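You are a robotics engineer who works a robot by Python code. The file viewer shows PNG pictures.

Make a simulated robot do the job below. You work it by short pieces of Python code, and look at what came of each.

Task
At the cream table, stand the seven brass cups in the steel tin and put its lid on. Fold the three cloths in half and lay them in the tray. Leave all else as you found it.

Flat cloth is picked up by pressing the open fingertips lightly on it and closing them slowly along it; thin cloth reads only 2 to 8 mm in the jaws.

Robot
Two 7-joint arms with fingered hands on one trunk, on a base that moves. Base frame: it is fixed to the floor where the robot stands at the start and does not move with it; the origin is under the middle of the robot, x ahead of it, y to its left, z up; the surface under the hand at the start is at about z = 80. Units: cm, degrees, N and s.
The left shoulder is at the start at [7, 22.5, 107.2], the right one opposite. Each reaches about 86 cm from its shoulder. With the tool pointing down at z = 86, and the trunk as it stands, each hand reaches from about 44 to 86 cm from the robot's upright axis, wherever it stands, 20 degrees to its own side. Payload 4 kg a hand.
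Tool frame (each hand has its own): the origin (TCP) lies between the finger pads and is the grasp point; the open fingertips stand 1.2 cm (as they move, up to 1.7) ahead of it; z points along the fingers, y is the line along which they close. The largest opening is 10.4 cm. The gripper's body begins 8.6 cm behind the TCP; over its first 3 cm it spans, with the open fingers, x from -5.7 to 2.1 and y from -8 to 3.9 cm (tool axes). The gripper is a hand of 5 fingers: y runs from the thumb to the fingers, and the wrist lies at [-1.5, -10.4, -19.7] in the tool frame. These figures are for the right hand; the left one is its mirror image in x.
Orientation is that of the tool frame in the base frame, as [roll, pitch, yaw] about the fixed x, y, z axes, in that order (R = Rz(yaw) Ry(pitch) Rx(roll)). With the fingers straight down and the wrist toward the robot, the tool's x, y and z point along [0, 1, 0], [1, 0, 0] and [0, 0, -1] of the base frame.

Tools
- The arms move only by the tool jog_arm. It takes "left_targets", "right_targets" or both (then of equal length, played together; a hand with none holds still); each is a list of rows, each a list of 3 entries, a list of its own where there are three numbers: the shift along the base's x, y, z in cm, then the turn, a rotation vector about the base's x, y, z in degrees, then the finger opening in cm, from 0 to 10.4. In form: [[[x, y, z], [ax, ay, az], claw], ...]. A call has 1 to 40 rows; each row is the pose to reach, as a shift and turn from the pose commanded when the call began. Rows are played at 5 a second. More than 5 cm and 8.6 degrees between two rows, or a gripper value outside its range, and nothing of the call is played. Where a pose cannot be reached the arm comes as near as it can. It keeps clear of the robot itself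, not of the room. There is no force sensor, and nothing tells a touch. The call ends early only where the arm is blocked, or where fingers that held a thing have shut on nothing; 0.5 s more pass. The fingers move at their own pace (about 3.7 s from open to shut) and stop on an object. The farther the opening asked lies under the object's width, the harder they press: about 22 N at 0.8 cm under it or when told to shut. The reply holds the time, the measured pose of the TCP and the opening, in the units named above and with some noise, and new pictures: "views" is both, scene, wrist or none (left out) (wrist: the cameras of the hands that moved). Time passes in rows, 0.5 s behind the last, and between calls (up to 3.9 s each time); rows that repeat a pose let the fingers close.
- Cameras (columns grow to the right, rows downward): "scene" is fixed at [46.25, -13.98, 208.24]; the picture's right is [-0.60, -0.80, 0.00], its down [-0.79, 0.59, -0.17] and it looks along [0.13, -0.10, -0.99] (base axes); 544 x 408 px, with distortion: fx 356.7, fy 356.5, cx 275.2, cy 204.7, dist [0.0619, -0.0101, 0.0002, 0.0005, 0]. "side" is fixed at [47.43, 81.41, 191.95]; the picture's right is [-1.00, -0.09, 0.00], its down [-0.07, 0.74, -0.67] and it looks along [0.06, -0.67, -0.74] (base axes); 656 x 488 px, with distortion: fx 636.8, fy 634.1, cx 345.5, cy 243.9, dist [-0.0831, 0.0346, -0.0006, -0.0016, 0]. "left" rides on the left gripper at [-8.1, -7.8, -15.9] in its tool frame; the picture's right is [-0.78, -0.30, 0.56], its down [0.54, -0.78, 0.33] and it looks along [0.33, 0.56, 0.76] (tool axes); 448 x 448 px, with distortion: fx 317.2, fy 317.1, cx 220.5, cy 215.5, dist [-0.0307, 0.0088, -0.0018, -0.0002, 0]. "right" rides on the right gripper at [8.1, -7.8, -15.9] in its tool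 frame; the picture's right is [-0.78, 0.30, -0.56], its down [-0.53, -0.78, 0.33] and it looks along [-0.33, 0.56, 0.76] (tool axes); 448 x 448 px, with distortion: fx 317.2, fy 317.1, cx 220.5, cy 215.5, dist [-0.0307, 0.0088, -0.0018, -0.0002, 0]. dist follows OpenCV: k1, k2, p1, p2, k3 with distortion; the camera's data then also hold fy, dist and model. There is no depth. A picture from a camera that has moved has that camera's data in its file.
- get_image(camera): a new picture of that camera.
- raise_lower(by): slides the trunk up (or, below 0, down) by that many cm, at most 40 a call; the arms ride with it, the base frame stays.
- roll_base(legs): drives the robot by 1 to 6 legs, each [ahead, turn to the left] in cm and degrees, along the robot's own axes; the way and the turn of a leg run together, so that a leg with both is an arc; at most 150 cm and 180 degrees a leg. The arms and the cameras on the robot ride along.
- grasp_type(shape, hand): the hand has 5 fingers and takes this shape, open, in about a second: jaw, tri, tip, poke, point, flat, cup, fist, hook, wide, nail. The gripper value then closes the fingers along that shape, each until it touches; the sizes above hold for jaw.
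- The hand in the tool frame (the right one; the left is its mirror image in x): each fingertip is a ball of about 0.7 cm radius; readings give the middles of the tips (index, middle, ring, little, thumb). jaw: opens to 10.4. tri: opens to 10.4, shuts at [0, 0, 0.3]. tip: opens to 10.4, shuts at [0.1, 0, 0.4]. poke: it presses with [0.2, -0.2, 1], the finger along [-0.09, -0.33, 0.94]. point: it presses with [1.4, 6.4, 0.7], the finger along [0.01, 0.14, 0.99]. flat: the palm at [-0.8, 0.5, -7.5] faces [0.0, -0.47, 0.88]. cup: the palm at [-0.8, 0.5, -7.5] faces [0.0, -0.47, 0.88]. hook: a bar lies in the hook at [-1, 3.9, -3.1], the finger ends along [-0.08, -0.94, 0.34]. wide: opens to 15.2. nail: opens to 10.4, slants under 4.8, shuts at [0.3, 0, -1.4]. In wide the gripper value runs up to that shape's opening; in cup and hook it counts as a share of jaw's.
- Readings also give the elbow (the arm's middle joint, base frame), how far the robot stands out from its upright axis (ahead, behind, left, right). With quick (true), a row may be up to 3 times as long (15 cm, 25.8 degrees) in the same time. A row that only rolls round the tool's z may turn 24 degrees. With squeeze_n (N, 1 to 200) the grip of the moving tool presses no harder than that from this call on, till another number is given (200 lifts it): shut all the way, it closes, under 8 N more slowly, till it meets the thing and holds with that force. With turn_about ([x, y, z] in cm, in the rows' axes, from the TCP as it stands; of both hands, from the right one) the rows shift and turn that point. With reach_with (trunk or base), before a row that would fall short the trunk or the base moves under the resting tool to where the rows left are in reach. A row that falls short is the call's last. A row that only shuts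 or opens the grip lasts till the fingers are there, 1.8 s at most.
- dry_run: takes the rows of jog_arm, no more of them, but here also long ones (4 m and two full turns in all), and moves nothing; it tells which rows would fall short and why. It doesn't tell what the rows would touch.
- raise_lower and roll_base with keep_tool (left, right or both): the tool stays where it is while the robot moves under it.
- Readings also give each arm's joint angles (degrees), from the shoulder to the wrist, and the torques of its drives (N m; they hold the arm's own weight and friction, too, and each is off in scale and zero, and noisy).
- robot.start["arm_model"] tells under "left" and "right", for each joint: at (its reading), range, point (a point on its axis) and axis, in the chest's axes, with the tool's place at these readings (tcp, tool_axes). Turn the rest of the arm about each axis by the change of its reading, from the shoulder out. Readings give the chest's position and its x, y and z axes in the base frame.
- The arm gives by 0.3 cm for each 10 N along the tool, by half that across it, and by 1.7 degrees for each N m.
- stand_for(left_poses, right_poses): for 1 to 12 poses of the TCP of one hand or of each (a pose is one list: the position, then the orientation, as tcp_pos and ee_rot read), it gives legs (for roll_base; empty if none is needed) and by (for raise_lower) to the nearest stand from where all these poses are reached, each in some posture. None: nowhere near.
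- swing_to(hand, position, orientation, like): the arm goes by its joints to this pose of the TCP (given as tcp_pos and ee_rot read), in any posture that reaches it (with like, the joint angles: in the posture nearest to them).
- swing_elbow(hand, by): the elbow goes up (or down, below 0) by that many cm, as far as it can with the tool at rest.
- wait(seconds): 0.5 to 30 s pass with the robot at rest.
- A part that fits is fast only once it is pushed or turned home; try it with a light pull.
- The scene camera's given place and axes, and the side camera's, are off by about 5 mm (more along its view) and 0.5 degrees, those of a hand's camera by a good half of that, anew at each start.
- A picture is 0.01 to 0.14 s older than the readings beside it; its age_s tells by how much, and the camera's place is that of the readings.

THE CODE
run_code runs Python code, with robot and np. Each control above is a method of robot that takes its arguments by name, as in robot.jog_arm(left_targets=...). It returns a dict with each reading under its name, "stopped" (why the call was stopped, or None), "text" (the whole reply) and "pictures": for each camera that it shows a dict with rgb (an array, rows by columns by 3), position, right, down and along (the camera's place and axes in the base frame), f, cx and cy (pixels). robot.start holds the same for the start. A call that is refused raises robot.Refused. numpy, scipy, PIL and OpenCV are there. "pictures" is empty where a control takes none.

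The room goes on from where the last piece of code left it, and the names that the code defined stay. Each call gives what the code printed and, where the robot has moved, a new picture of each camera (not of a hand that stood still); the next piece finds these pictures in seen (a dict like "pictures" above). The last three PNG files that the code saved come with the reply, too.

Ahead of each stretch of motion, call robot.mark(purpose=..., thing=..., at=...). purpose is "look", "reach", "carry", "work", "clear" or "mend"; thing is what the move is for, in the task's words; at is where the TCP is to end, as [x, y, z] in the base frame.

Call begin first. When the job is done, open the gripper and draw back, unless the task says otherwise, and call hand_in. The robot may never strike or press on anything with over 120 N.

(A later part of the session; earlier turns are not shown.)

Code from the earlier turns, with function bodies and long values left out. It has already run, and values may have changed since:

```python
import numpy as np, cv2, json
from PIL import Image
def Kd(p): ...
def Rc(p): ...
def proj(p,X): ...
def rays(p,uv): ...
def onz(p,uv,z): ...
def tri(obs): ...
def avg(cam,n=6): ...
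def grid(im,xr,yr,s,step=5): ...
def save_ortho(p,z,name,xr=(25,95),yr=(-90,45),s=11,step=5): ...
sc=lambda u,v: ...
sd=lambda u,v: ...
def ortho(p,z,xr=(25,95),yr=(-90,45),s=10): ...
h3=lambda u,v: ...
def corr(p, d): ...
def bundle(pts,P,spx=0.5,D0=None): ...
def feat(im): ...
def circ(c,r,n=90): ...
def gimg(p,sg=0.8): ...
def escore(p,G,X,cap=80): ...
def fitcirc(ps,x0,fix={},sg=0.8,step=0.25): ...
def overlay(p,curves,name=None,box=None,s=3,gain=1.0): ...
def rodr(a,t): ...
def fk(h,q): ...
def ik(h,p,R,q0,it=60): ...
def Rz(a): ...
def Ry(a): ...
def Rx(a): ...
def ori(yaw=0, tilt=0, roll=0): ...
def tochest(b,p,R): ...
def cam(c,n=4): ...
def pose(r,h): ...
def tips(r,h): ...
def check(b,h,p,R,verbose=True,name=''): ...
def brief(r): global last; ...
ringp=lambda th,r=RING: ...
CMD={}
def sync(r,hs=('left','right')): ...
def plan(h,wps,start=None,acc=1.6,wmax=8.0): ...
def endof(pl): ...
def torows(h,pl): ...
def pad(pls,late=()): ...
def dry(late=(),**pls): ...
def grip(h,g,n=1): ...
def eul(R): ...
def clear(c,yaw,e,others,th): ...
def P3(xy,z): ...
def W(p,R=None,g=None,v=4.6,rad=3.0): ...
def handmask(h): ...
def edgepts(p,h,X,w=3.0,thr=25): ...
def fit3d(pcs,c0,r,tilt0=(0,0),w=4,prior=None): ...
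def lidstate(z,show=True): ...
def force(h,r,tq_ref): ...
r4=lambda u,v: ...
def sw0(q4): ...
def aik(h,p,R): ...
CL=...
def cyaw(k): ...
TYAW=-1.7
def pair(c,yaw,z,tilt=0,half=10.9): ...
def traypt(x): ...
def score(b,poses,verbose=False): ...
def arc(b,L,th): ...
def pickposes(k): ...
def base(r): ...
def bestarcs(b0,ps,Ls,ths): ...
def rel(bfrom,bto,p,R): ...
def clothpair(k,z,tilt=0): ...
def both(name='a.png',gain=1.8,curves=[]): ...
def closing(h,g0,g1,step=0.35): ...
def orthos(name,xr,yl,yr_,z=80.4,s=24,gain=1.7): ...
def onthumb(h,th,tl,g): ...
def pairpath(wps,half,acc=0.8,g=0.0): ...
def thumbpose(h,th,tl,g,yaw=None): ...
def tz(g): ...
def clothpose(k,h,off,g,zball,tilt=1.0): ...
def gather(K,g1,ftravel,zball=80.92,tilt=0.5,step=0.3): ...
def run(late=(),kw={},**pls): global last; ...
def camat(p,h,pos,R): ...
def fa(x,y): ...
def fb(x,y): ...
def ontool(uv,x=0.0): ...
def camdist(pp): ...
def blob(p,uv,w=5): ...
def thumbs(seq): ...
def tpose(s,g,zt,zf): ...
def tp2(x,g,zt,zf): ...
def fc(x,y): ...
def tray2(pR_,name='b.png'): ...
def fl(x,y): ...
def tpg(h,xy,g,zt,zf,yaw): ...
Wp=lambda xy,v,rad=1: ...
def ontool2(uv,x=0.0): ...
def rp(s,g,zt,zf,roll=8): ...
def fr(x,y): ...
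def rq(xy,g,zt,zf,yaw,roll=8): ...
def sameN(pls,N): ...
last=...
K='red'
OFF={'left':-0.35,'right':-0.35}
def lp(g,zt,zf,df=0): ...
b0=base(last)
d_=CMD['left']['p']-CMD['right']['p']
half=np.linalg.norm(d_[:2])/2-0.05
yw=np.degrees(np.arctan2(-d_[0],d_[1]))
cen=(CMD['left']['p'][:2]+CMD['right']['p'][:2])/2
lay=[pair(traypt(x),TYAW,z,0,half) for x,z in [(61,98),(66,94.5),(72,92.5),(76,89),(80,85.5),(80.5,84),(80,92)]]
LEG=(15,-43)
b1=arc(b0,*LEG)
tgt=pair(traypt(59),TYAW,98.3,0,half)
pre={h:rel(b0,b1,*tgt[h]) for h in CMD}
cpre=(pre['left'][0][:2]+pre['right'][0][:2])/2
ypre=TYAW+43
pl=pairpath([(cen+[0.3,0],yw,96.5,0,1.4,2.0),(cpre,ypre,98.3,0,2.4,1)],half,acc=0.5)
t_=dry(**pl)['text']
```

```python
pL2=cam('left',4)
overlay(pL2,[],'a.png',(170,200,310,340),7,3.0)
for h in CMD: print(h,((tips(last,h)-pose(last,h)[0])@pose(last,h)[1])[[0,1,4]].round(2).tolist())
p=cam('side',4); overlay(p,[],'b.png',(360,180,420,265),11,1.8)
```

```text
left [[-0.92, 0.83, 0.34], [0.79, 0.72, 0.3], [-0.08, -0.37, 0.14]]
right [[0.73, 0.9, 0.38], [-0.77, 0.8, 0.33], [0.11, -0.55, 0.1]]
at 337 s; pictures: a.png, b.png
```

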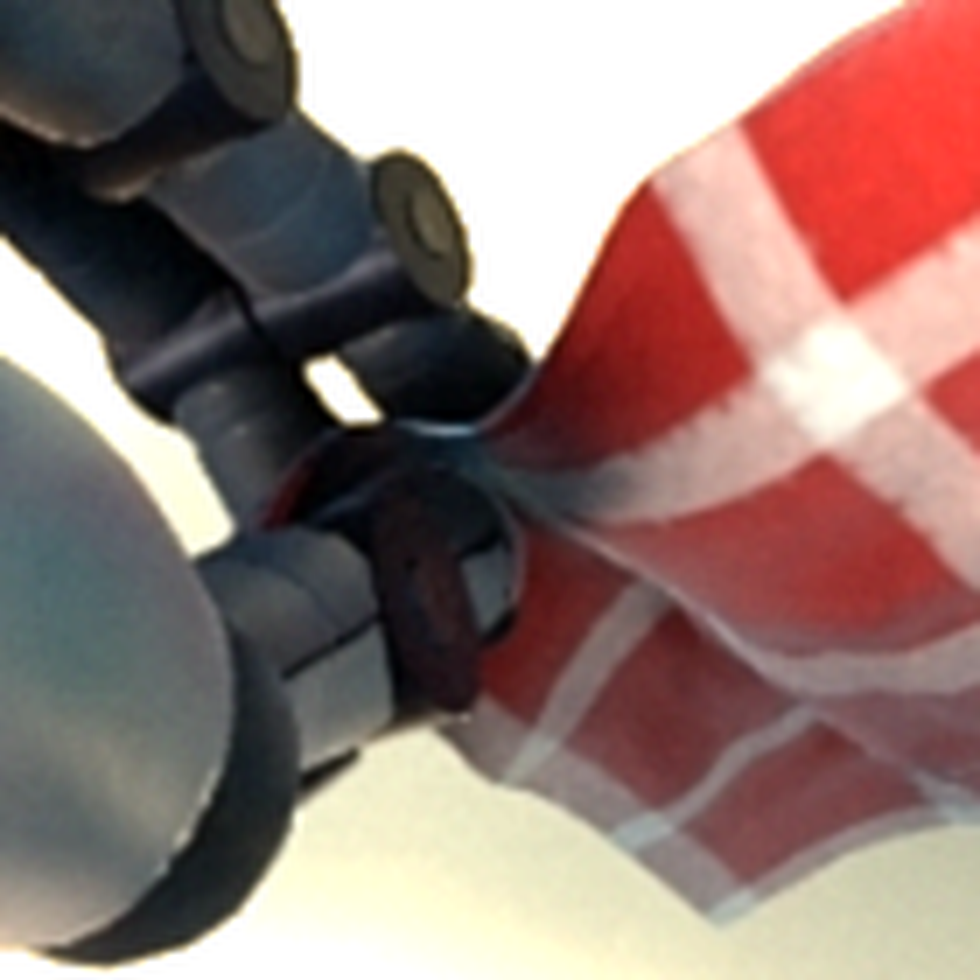

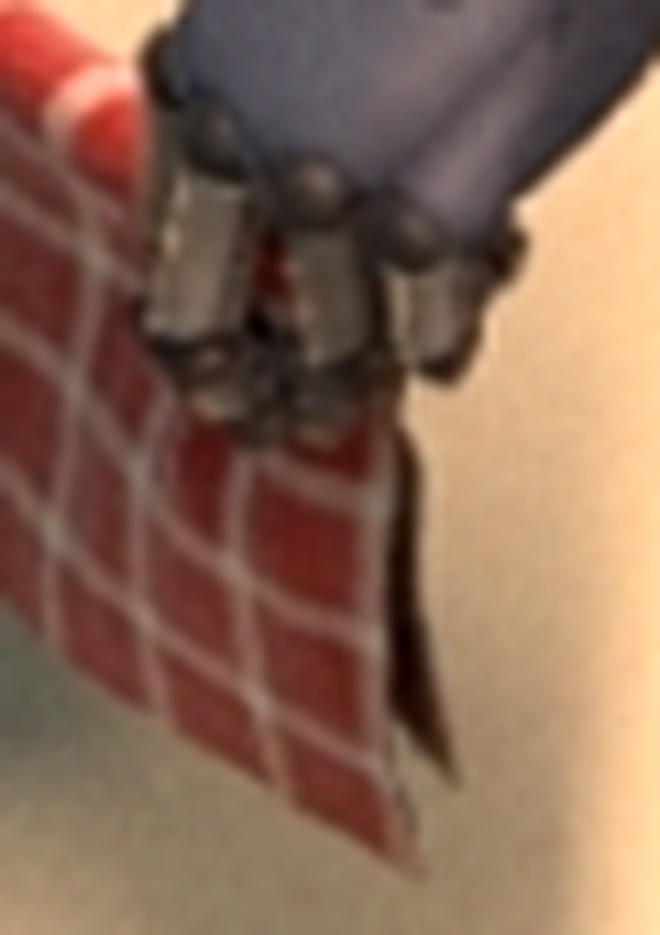

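```python
r=robot.roll_base(legs=[list(LEG)]); last=r; sync(r); brief(r); print(base(r), r['stopped'])
for h in CMD: CMD[h]['g']=0.0
_=both('a.png',1.7)
```

```text
t 340.0 stopped None chest [19.87, -28.53, 117.86] hd -29.4
  left [59.21, -46.85, 98.26] [-179.8, -0.2, 82.8] gap 0.34 q [106.6, 16.8, -104.6, 123.2, 69.1, -96.1, 128.1] elb [67.7, -20.7, 126.6]
  right [58.39, -68.55, 98.23] [179.9, -0.1, 92.9] gap 0.57 q [106.5, 53.4, -110.2, 114.2, 75.1, -47.7, 36.1] elb [20.3, -83.7, 123.2]
(19.87, -28.53, -29.3668047128356, 10.659999999999997) None
at 341 s; pictures: scene, right, left, side, a.png
```

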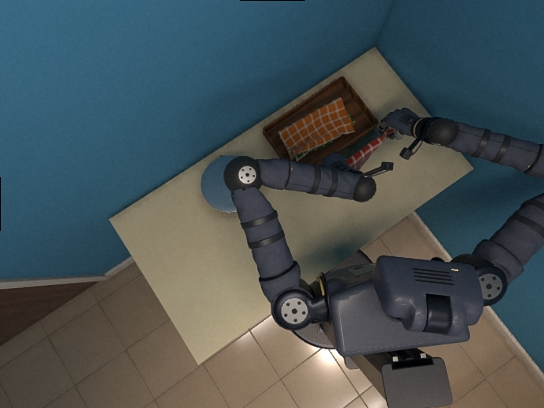

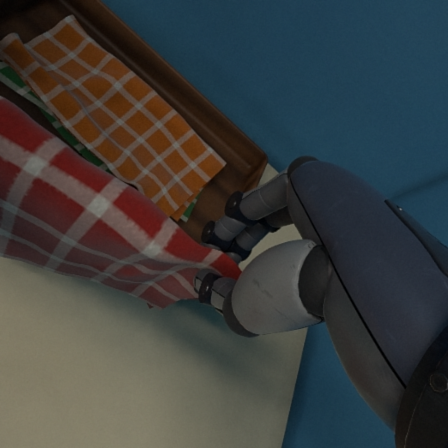

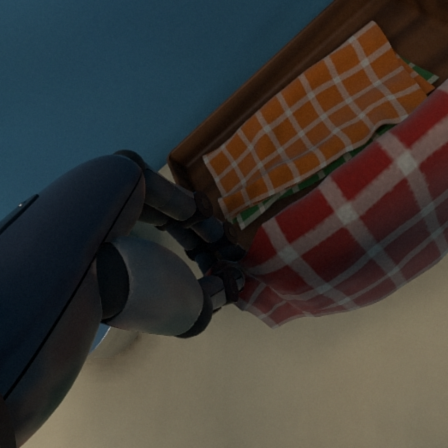

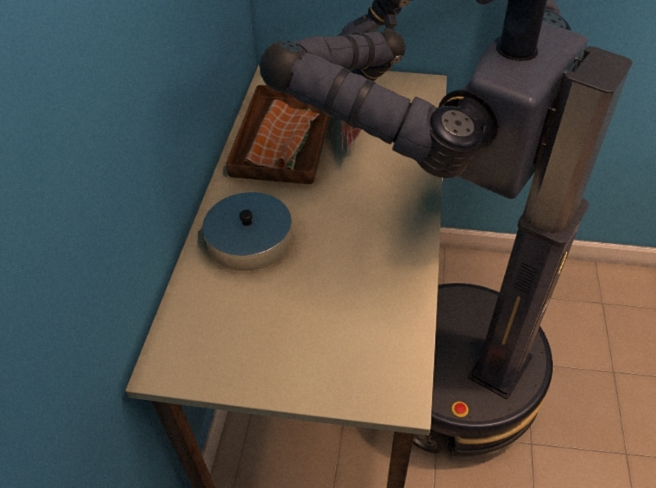

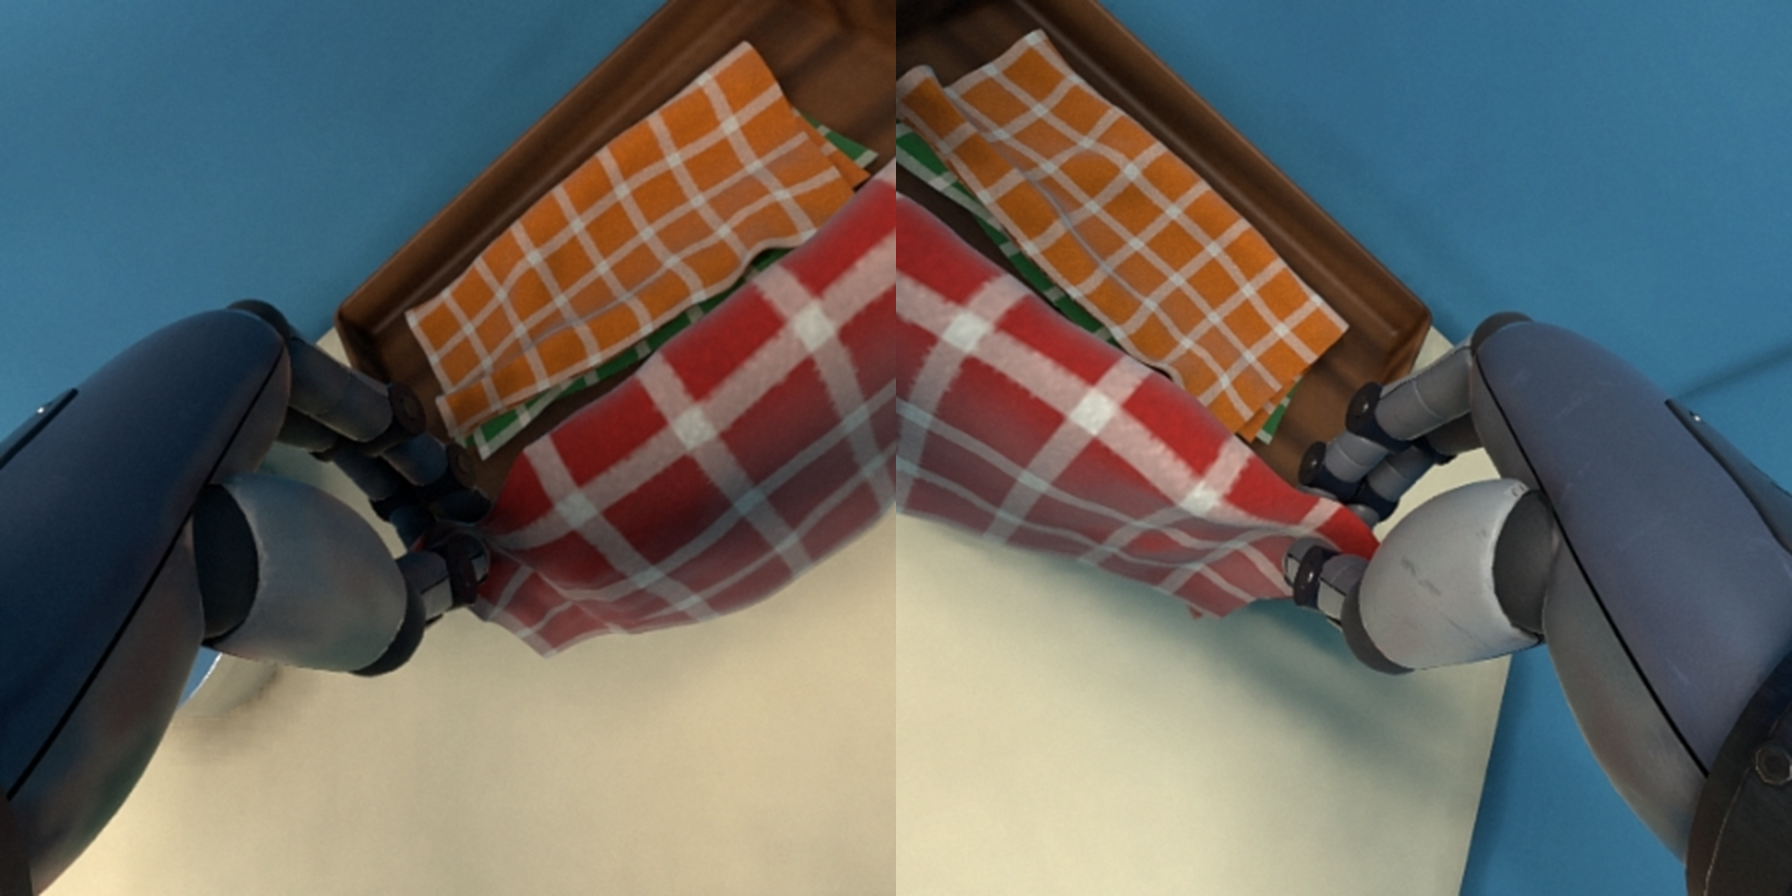

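```python
PT=[0]; YW2=-3.0
pl=pairpath([(traypt(63.0),YW2,95.5,0,2.0,2),(traypt(65.5),YW2,93.9,0,1.8,1.5),(traypt(72),YW2,91.8,0,1.8,2),(traypt(75.5),YW2,88.8,0,1.4,1)],half)
t_=dry(**pl)['text']; print(len(pl['left']))
if 'every row is in reach' in t_:
    r=run(**pl)
    _=both('a.png',1.9)
    orthos('b.png',(62,90),(-60,-38),(-78,-56),z=81.3,s=24,gain=2.2)
    p=cam('side',3); overlay(p,[],'c.png',(200,70,360,200),6,1.6)
```

```text
dry: every row is in reach
left fingertips at the last pose, as now bent (base frame): [[76.7, -47.9, 88.4], [76.9, -46.2, 88.5], [76.0, -44.4, 95.4], [76.1, -43.2, 95.8], [75.6, -46.9, 88.7]]
right fingertips at the last pose, as now bent (base frame): [[75.8, -67.8, 88.5], [75.7, -69.4, 88.5], [74.6, -71.2, 95.4], [74.5, -72.4, 95.8], [74.4, -68.6, 88.7]]
13
t 344.1 rows 13 left at [ 76.07 -46.89  88.81] err [-0.    0.08  0.01] [ 0.07 -0.21 -0.1 ] gap 0.34 q [  96.   27. -115.  101.   53.  -74.  107.] elb [69.8, -15.5, 120.4]
t 344.1 rows 13 right at [ 74.95 -68.72  88.83] err [0.02 0.03 0.03] [-0.1 -0.1 -0.1] gap 0.52 q [  90.   25. -108.   73.   81.  -38.   24.] elb [35.51, -77.3, 117.4]
at 347 s; pictures: scene, right, left, side, a.png, b.png, c.png
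```

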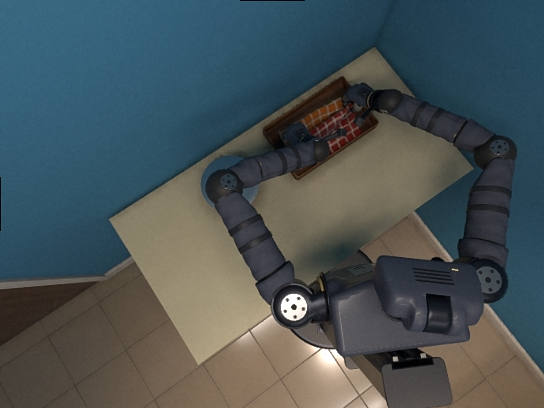

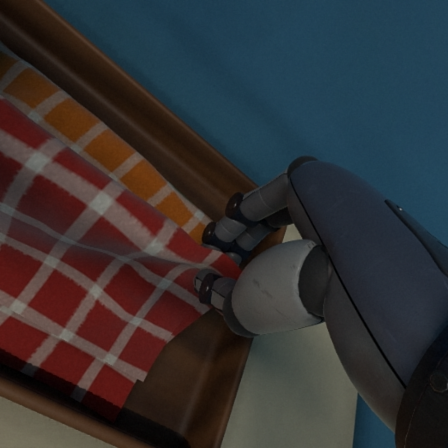

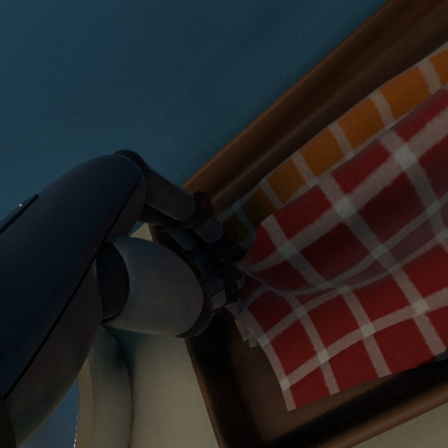

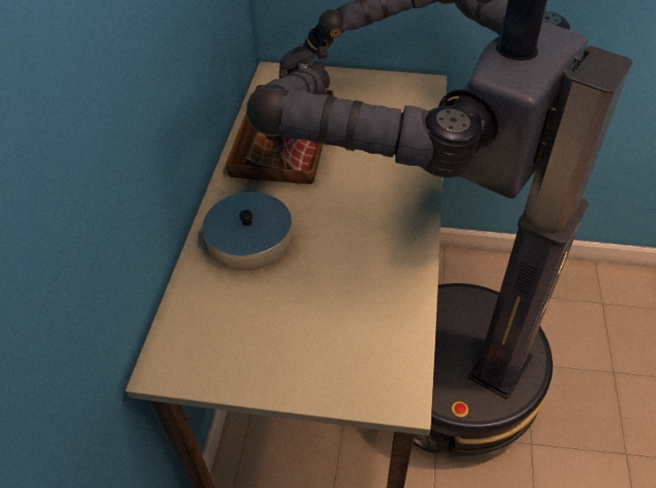

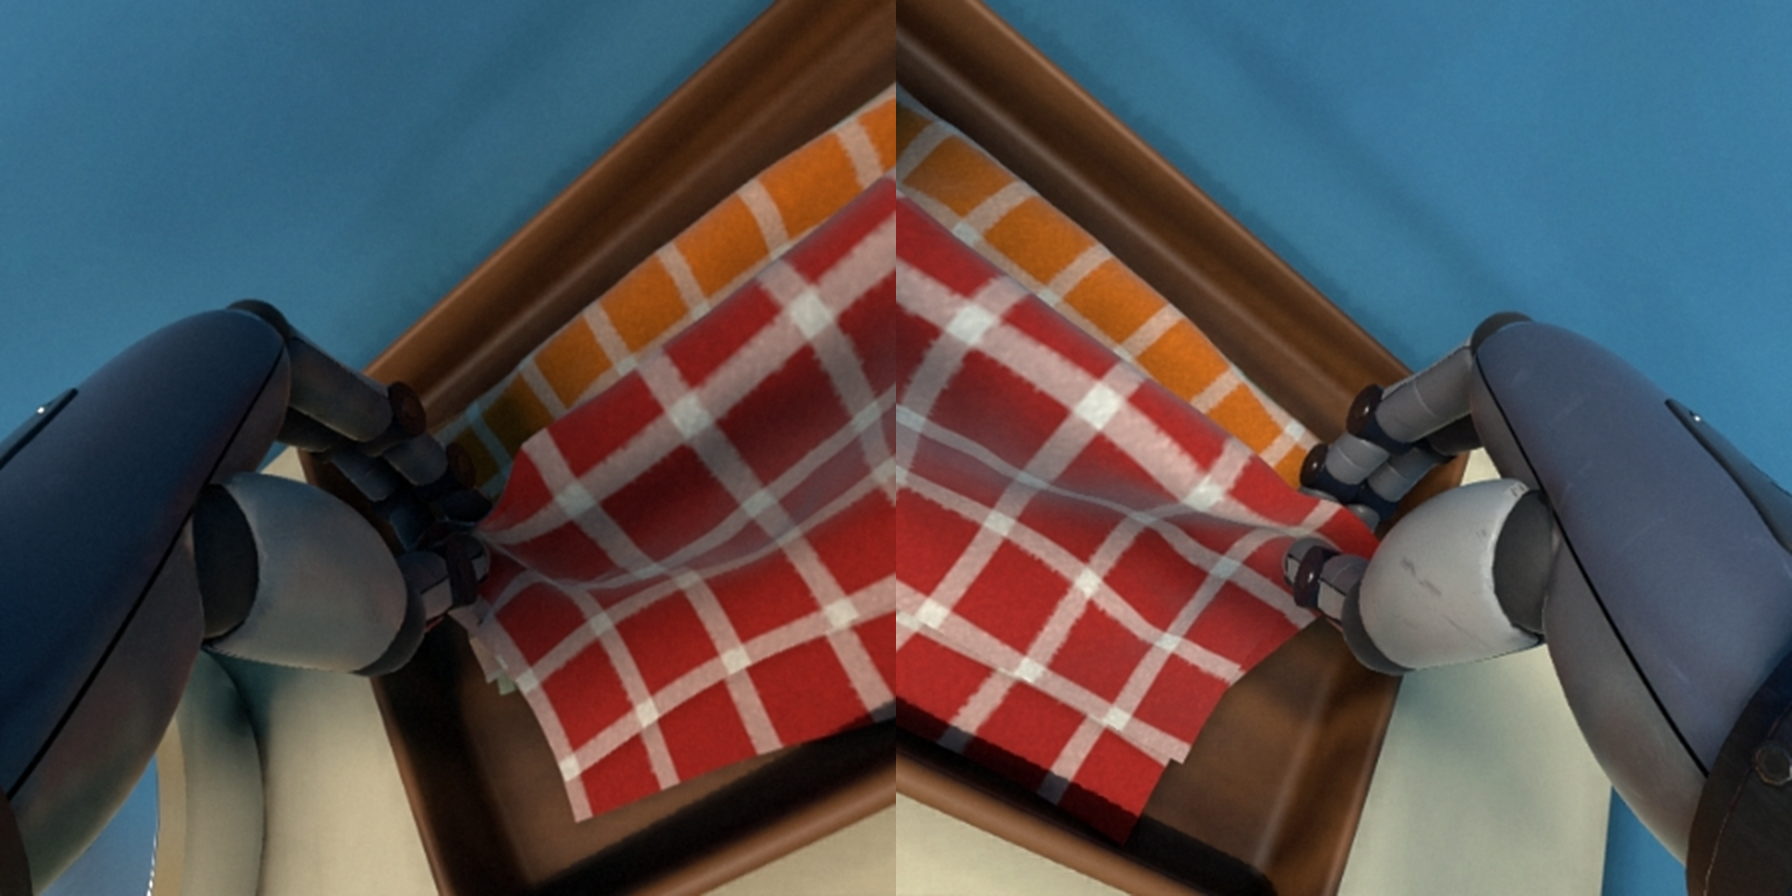

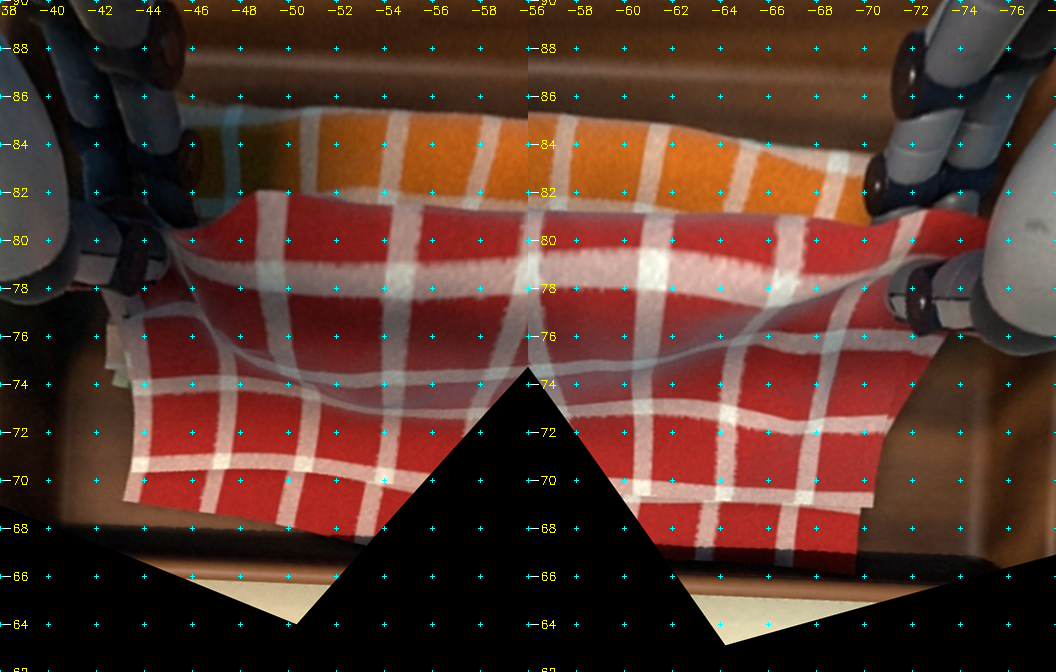

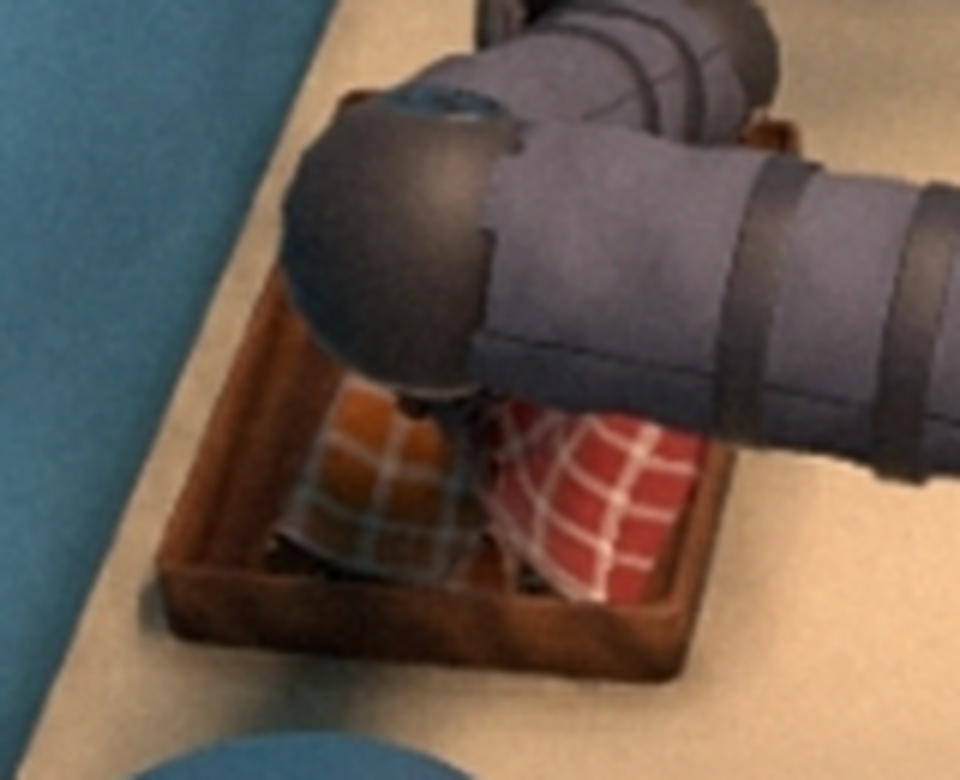

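```python
pl=pairpath([(traypt(79.5),YW2,85.8,0,1.2,1),(traypt(81.2),YW2,84.5,0,.7,1)],half)
r=run(**pl)
_=both('a.png',1.9)
ps_=cam('scene',4)
Image.fromarray(grid((ortho(ps_,81.3,(62,90),(-76,-38),24)*1.9).clip(0,255).astype(np.uint8),(62,90),(-76,-38),24,2)).save('b.png')
```

```text
t 353.4 rows 8 left at [ 81.75 -47.09  84.49] err [-0.02  0.05 -0.01] [ 0.17 -0.23 -0.2 ] gap 0.34 q [  91.   26. -117.   88.   51.  -65.  101.] elb [69.8, -16.2, 117.7]
t 353.4 rows 8 right at [ 80.57 -68.83  84.53] err [-0.06  0.09  0.03] [-0.1 -0.1 -0.1] gap 0.52 q [  82.   13. -103.   48.   89.  -37.    7.] elb [40.3, -72.0, 112.8]
at 353 s; pictures: scene, right, left, side, a.png, b.png
```

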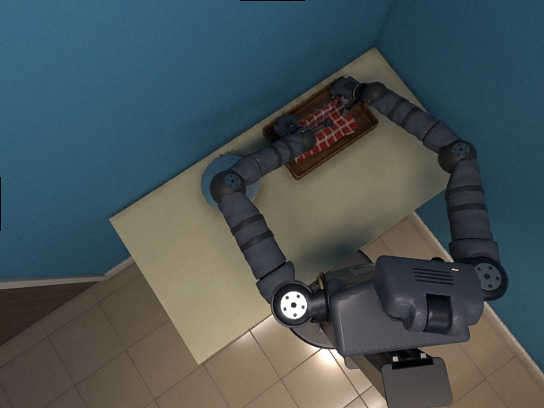

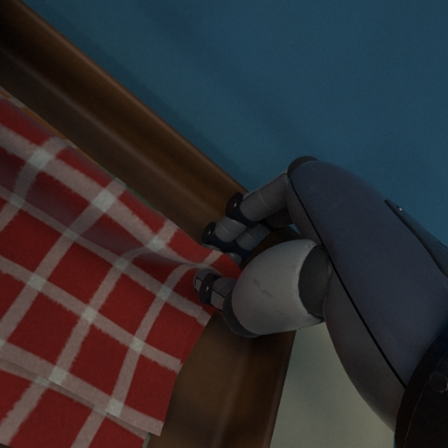

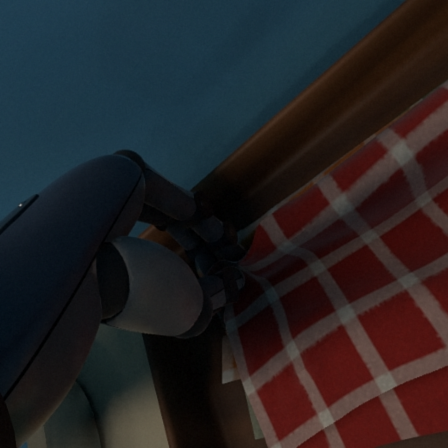

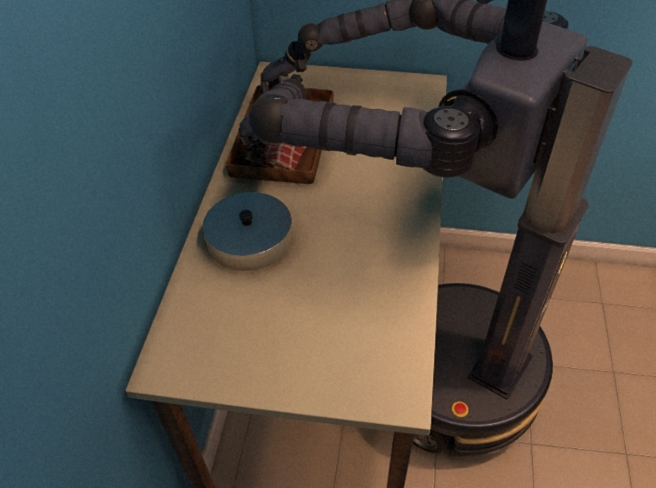

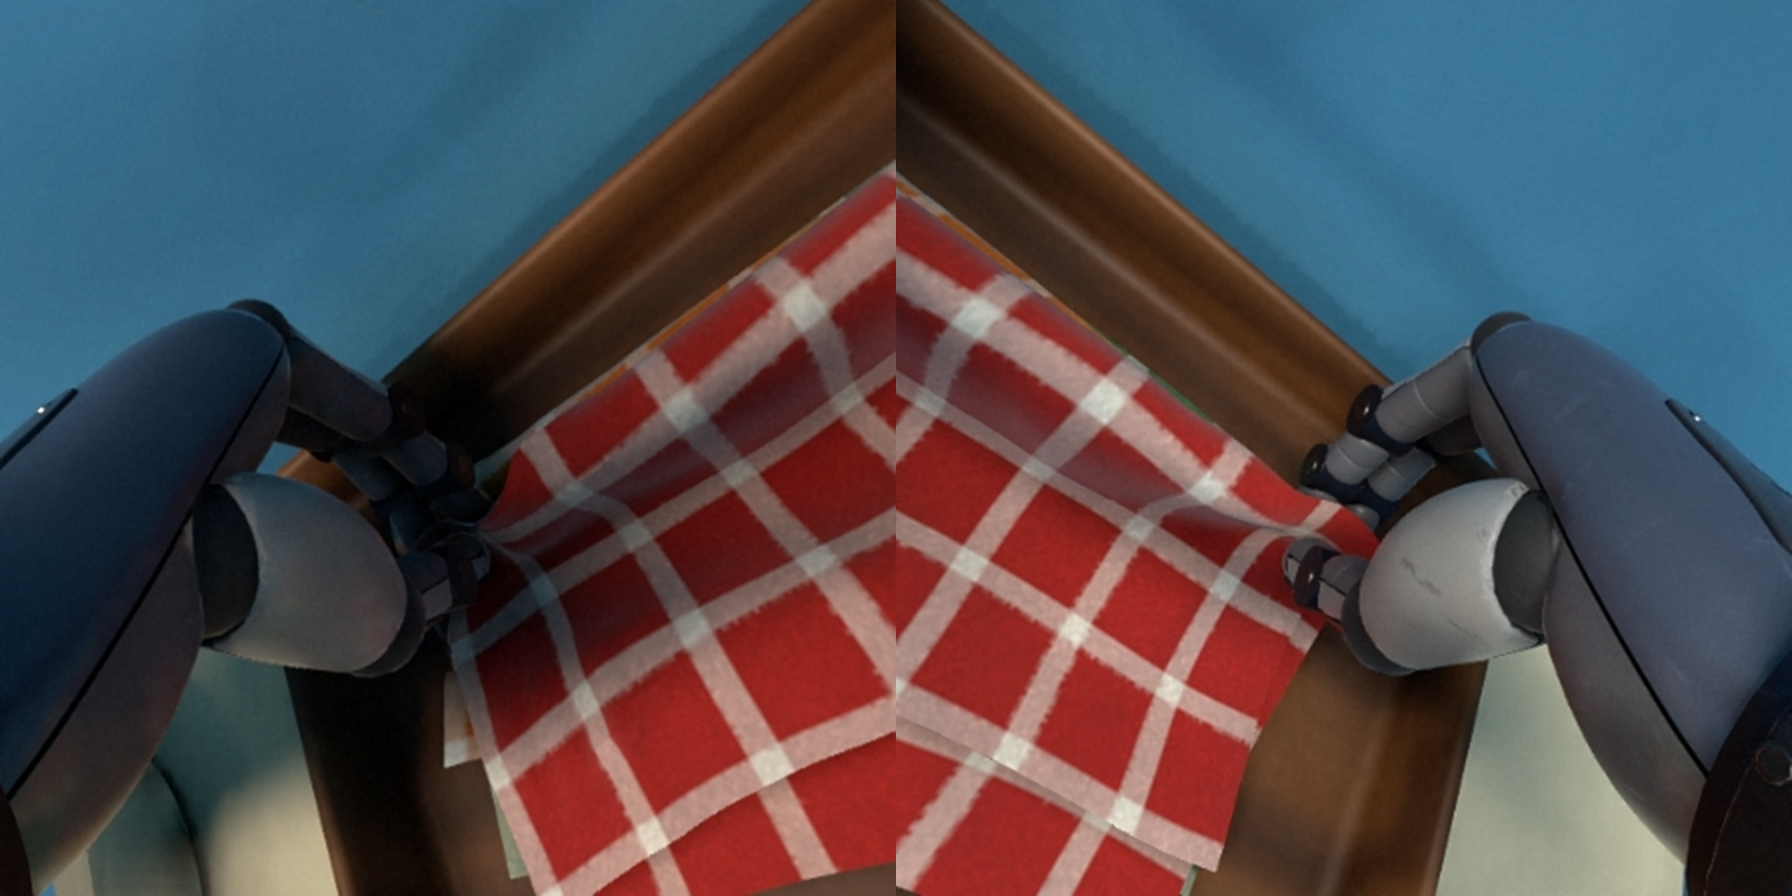

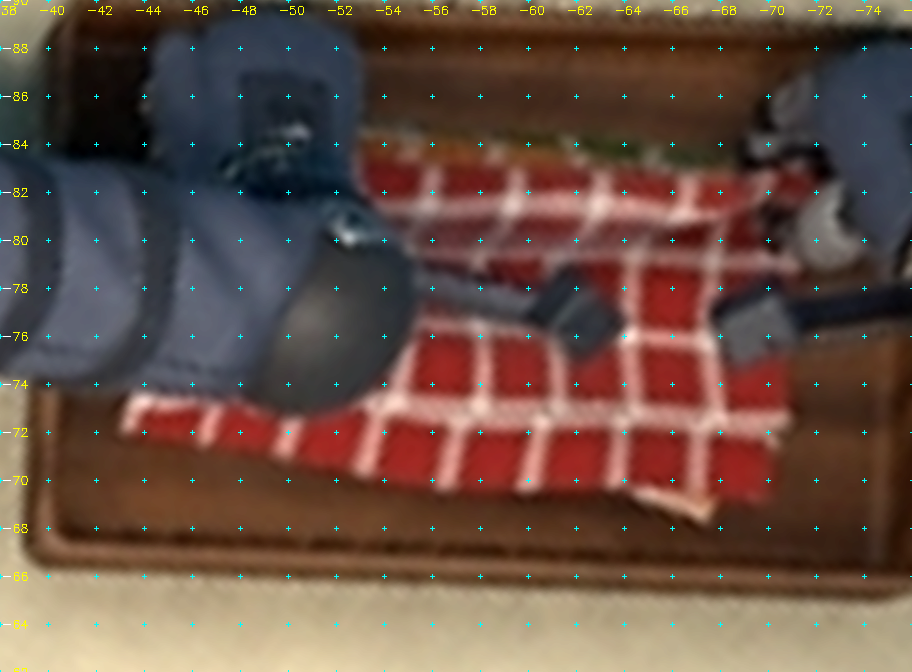

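```python
pl={'left':plan('left',[W(CMD['left']['p']+[-0.8,0,-0.6],None,0,v=0.5)],acc=0.3),'right':plan('right',[W(CMD['right']['p']+[-2.0,0.1,-0.7],None,0,v=0.6)],acc=0.3)}
pl=sameN(pl,5)
r=run(**pl)
_=both('a.png',1.9)
ps_=cam('scene',4)
Image.fromarray(grid((ortho(ps_,81.3,(62,90),(-76,-38),24)*1.9).clip(0,255).astype(np.uint8),(62,90),(-76,-38),24,2)).save('b.png')
```

```text
t 354.8 rows 5 left at [ 80.97 -47.02  83.94] err [0.   0.12 0.04] [ 0.07 -0.21 -0.1 ] gap 0.34 q [  91.   25. -118.   89.   50.  -65.  103.] elb [69.8, -16.4, 117.7]
t 354.8 rows 5 right at [ 78.62 -68.74  83.81] err [-0.01  0.08  0.01] [-0.2  -0.11 -0.1 ] gap 0.52 q [  83.   17. -107.   56.   86.  -34.   14.] elb [39.0, -73.8, 113.6]
at 355 s; pictures: scene, right, left, side, a.png, b.png
```

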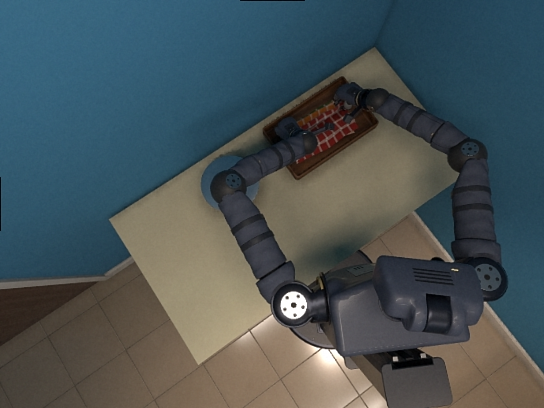

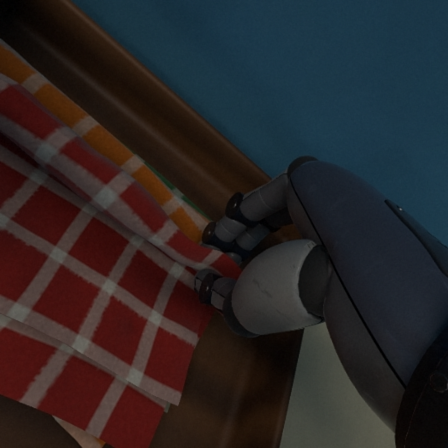

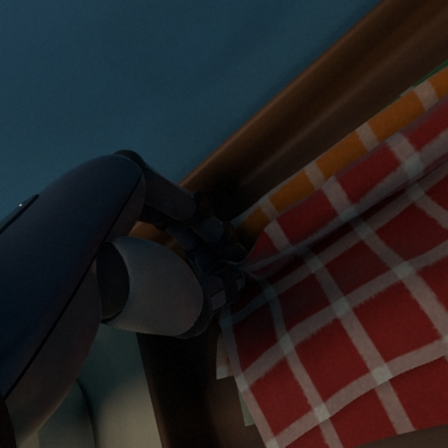

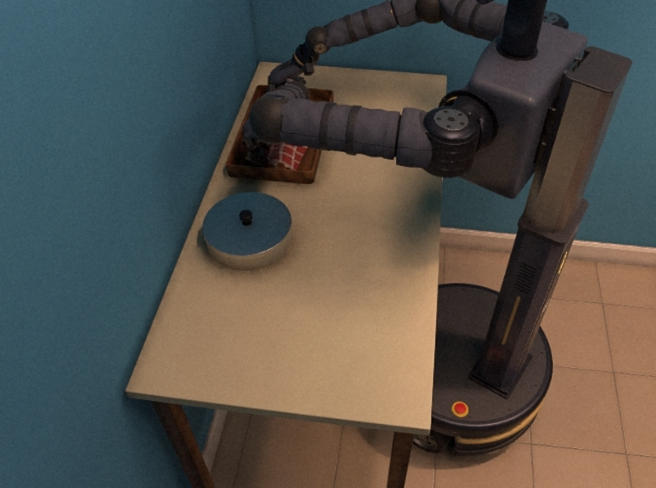

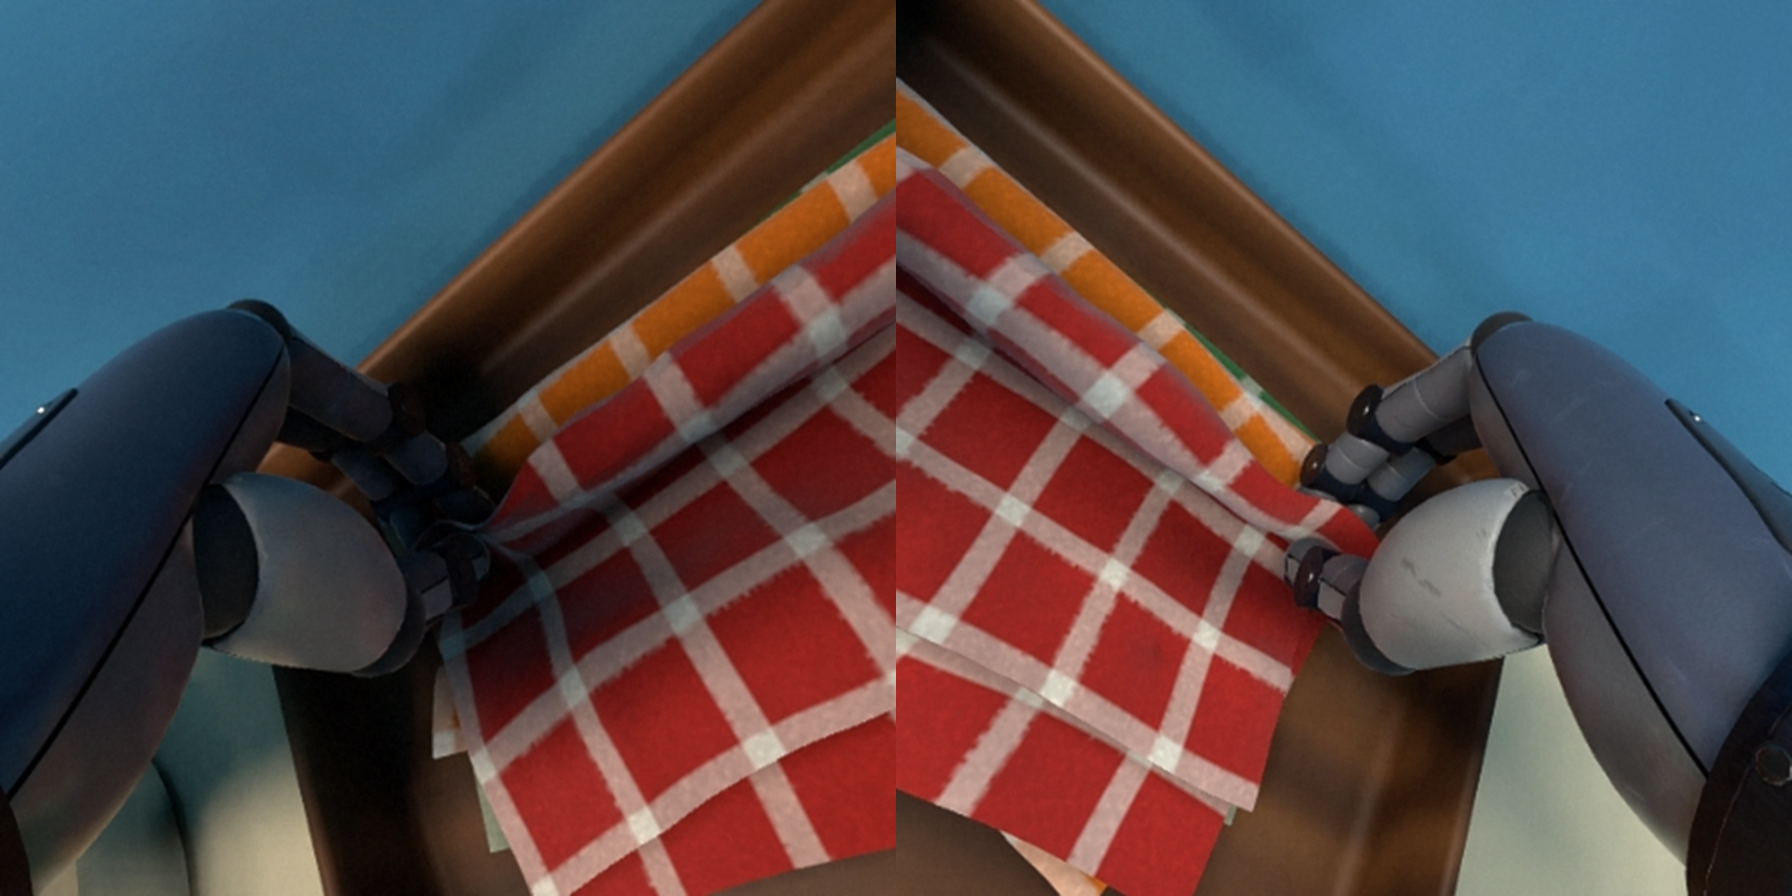

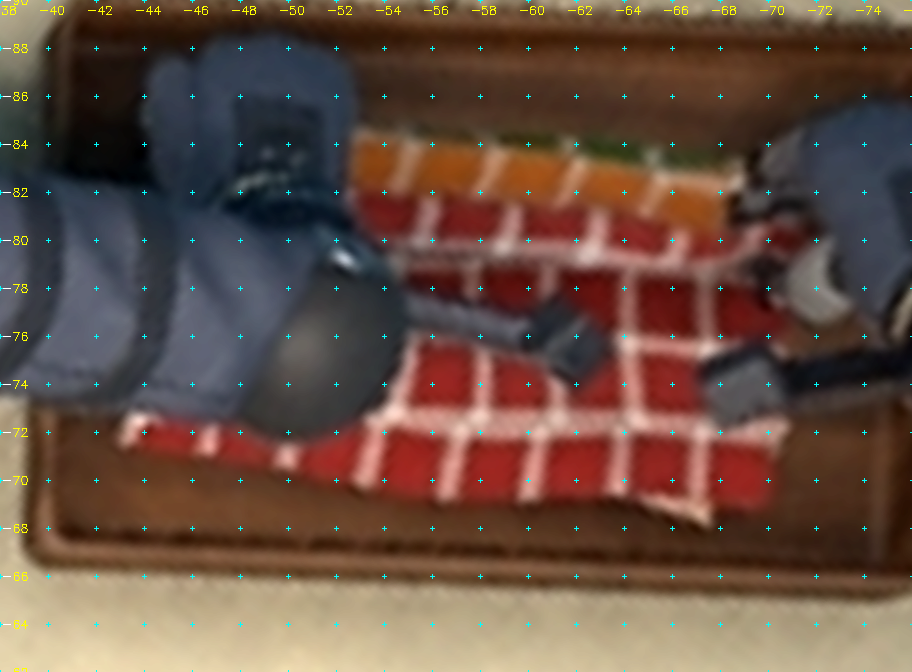

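```python
tg=pair(traypt(81.0),YW2,84.4,0,half); pl={}; uf3=Rz(YW2)[:,0]
a1=sameN({h:plan(h,[W(tg[h][0],tg[h][1],0,v=0.7)],acc=0.3) for h in CMD},5)
for h in CMD:
    e=endof(a1[h]); a2=[(e['p']+uf3*0.26*i+[0,0,0.1*i],e['R'],0.6+0.55*i) for i in range(1,6)]
    e=endof(a2)
    a3=plan(h,[W(e['p']+[-0.2,0,5.5],e['R'],4.2,v=1.3,rad=2),W(e['p']+[-6,0,9.5],e['R'],6.5,v=2.0)],start=e,acc=0.7)
    pl[h]=a1[h]+a2+a3
t_=dry(**pl)['text']
if 'every row is in reach' in t_:
    robot.mark(purpose='clear',thing='red cloth',at=list(pl['right'][-1][0]))
    try: r=run(**pl)
    except RuntimeError: r=last
    pL2,pR2=both('a.png',1.9)
    orthos('b.png',(62,90),(-60,-38),(-78,-56),z=81.6,s=24,gain=2.1)
```

```text
dry: every row is in reach
left fingertips at the last pose, as now bent (base frame): [[77.5, -48.1, 94.0], [77.7, -46.4, 94.1], [76.8, -44.6, 101.0], [76.9, -43.4, 101.4], [76.4, -47.2, 94.3]]
right fingertips at the last pose, as now bent (base frame): [[76.6, -68.1, 94.0], [76.5, -69.7, 94.1], [75.4, -71.4, 101.0], [75.3, -72.6, 101.4], [75.2, -68.8, 94.3]]
t 359.0 rows 19 left at [ 76.88 -47.11  94.45] err [0.01 0.09 0.05] [ 0.06 -0.31 -0.1 ] gap 6.49 q [ 103.   28. -113.  101.   60.  -76.  102.] elb [69.4, -14.8, 123.7]
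t 359.0 rows 19 right at [ 75.73 -68.99  94.49] err [ 0.   -0.01  0.09] [-0.19 -0.21 -0.1 ] gap 6.55 q [  95.   25. -106.   72.   86.  -43.   21.] elb [35.5, -77.3, 120.1]
at 359 s; pictures: scene, right, left, side, a.png, b.png
```

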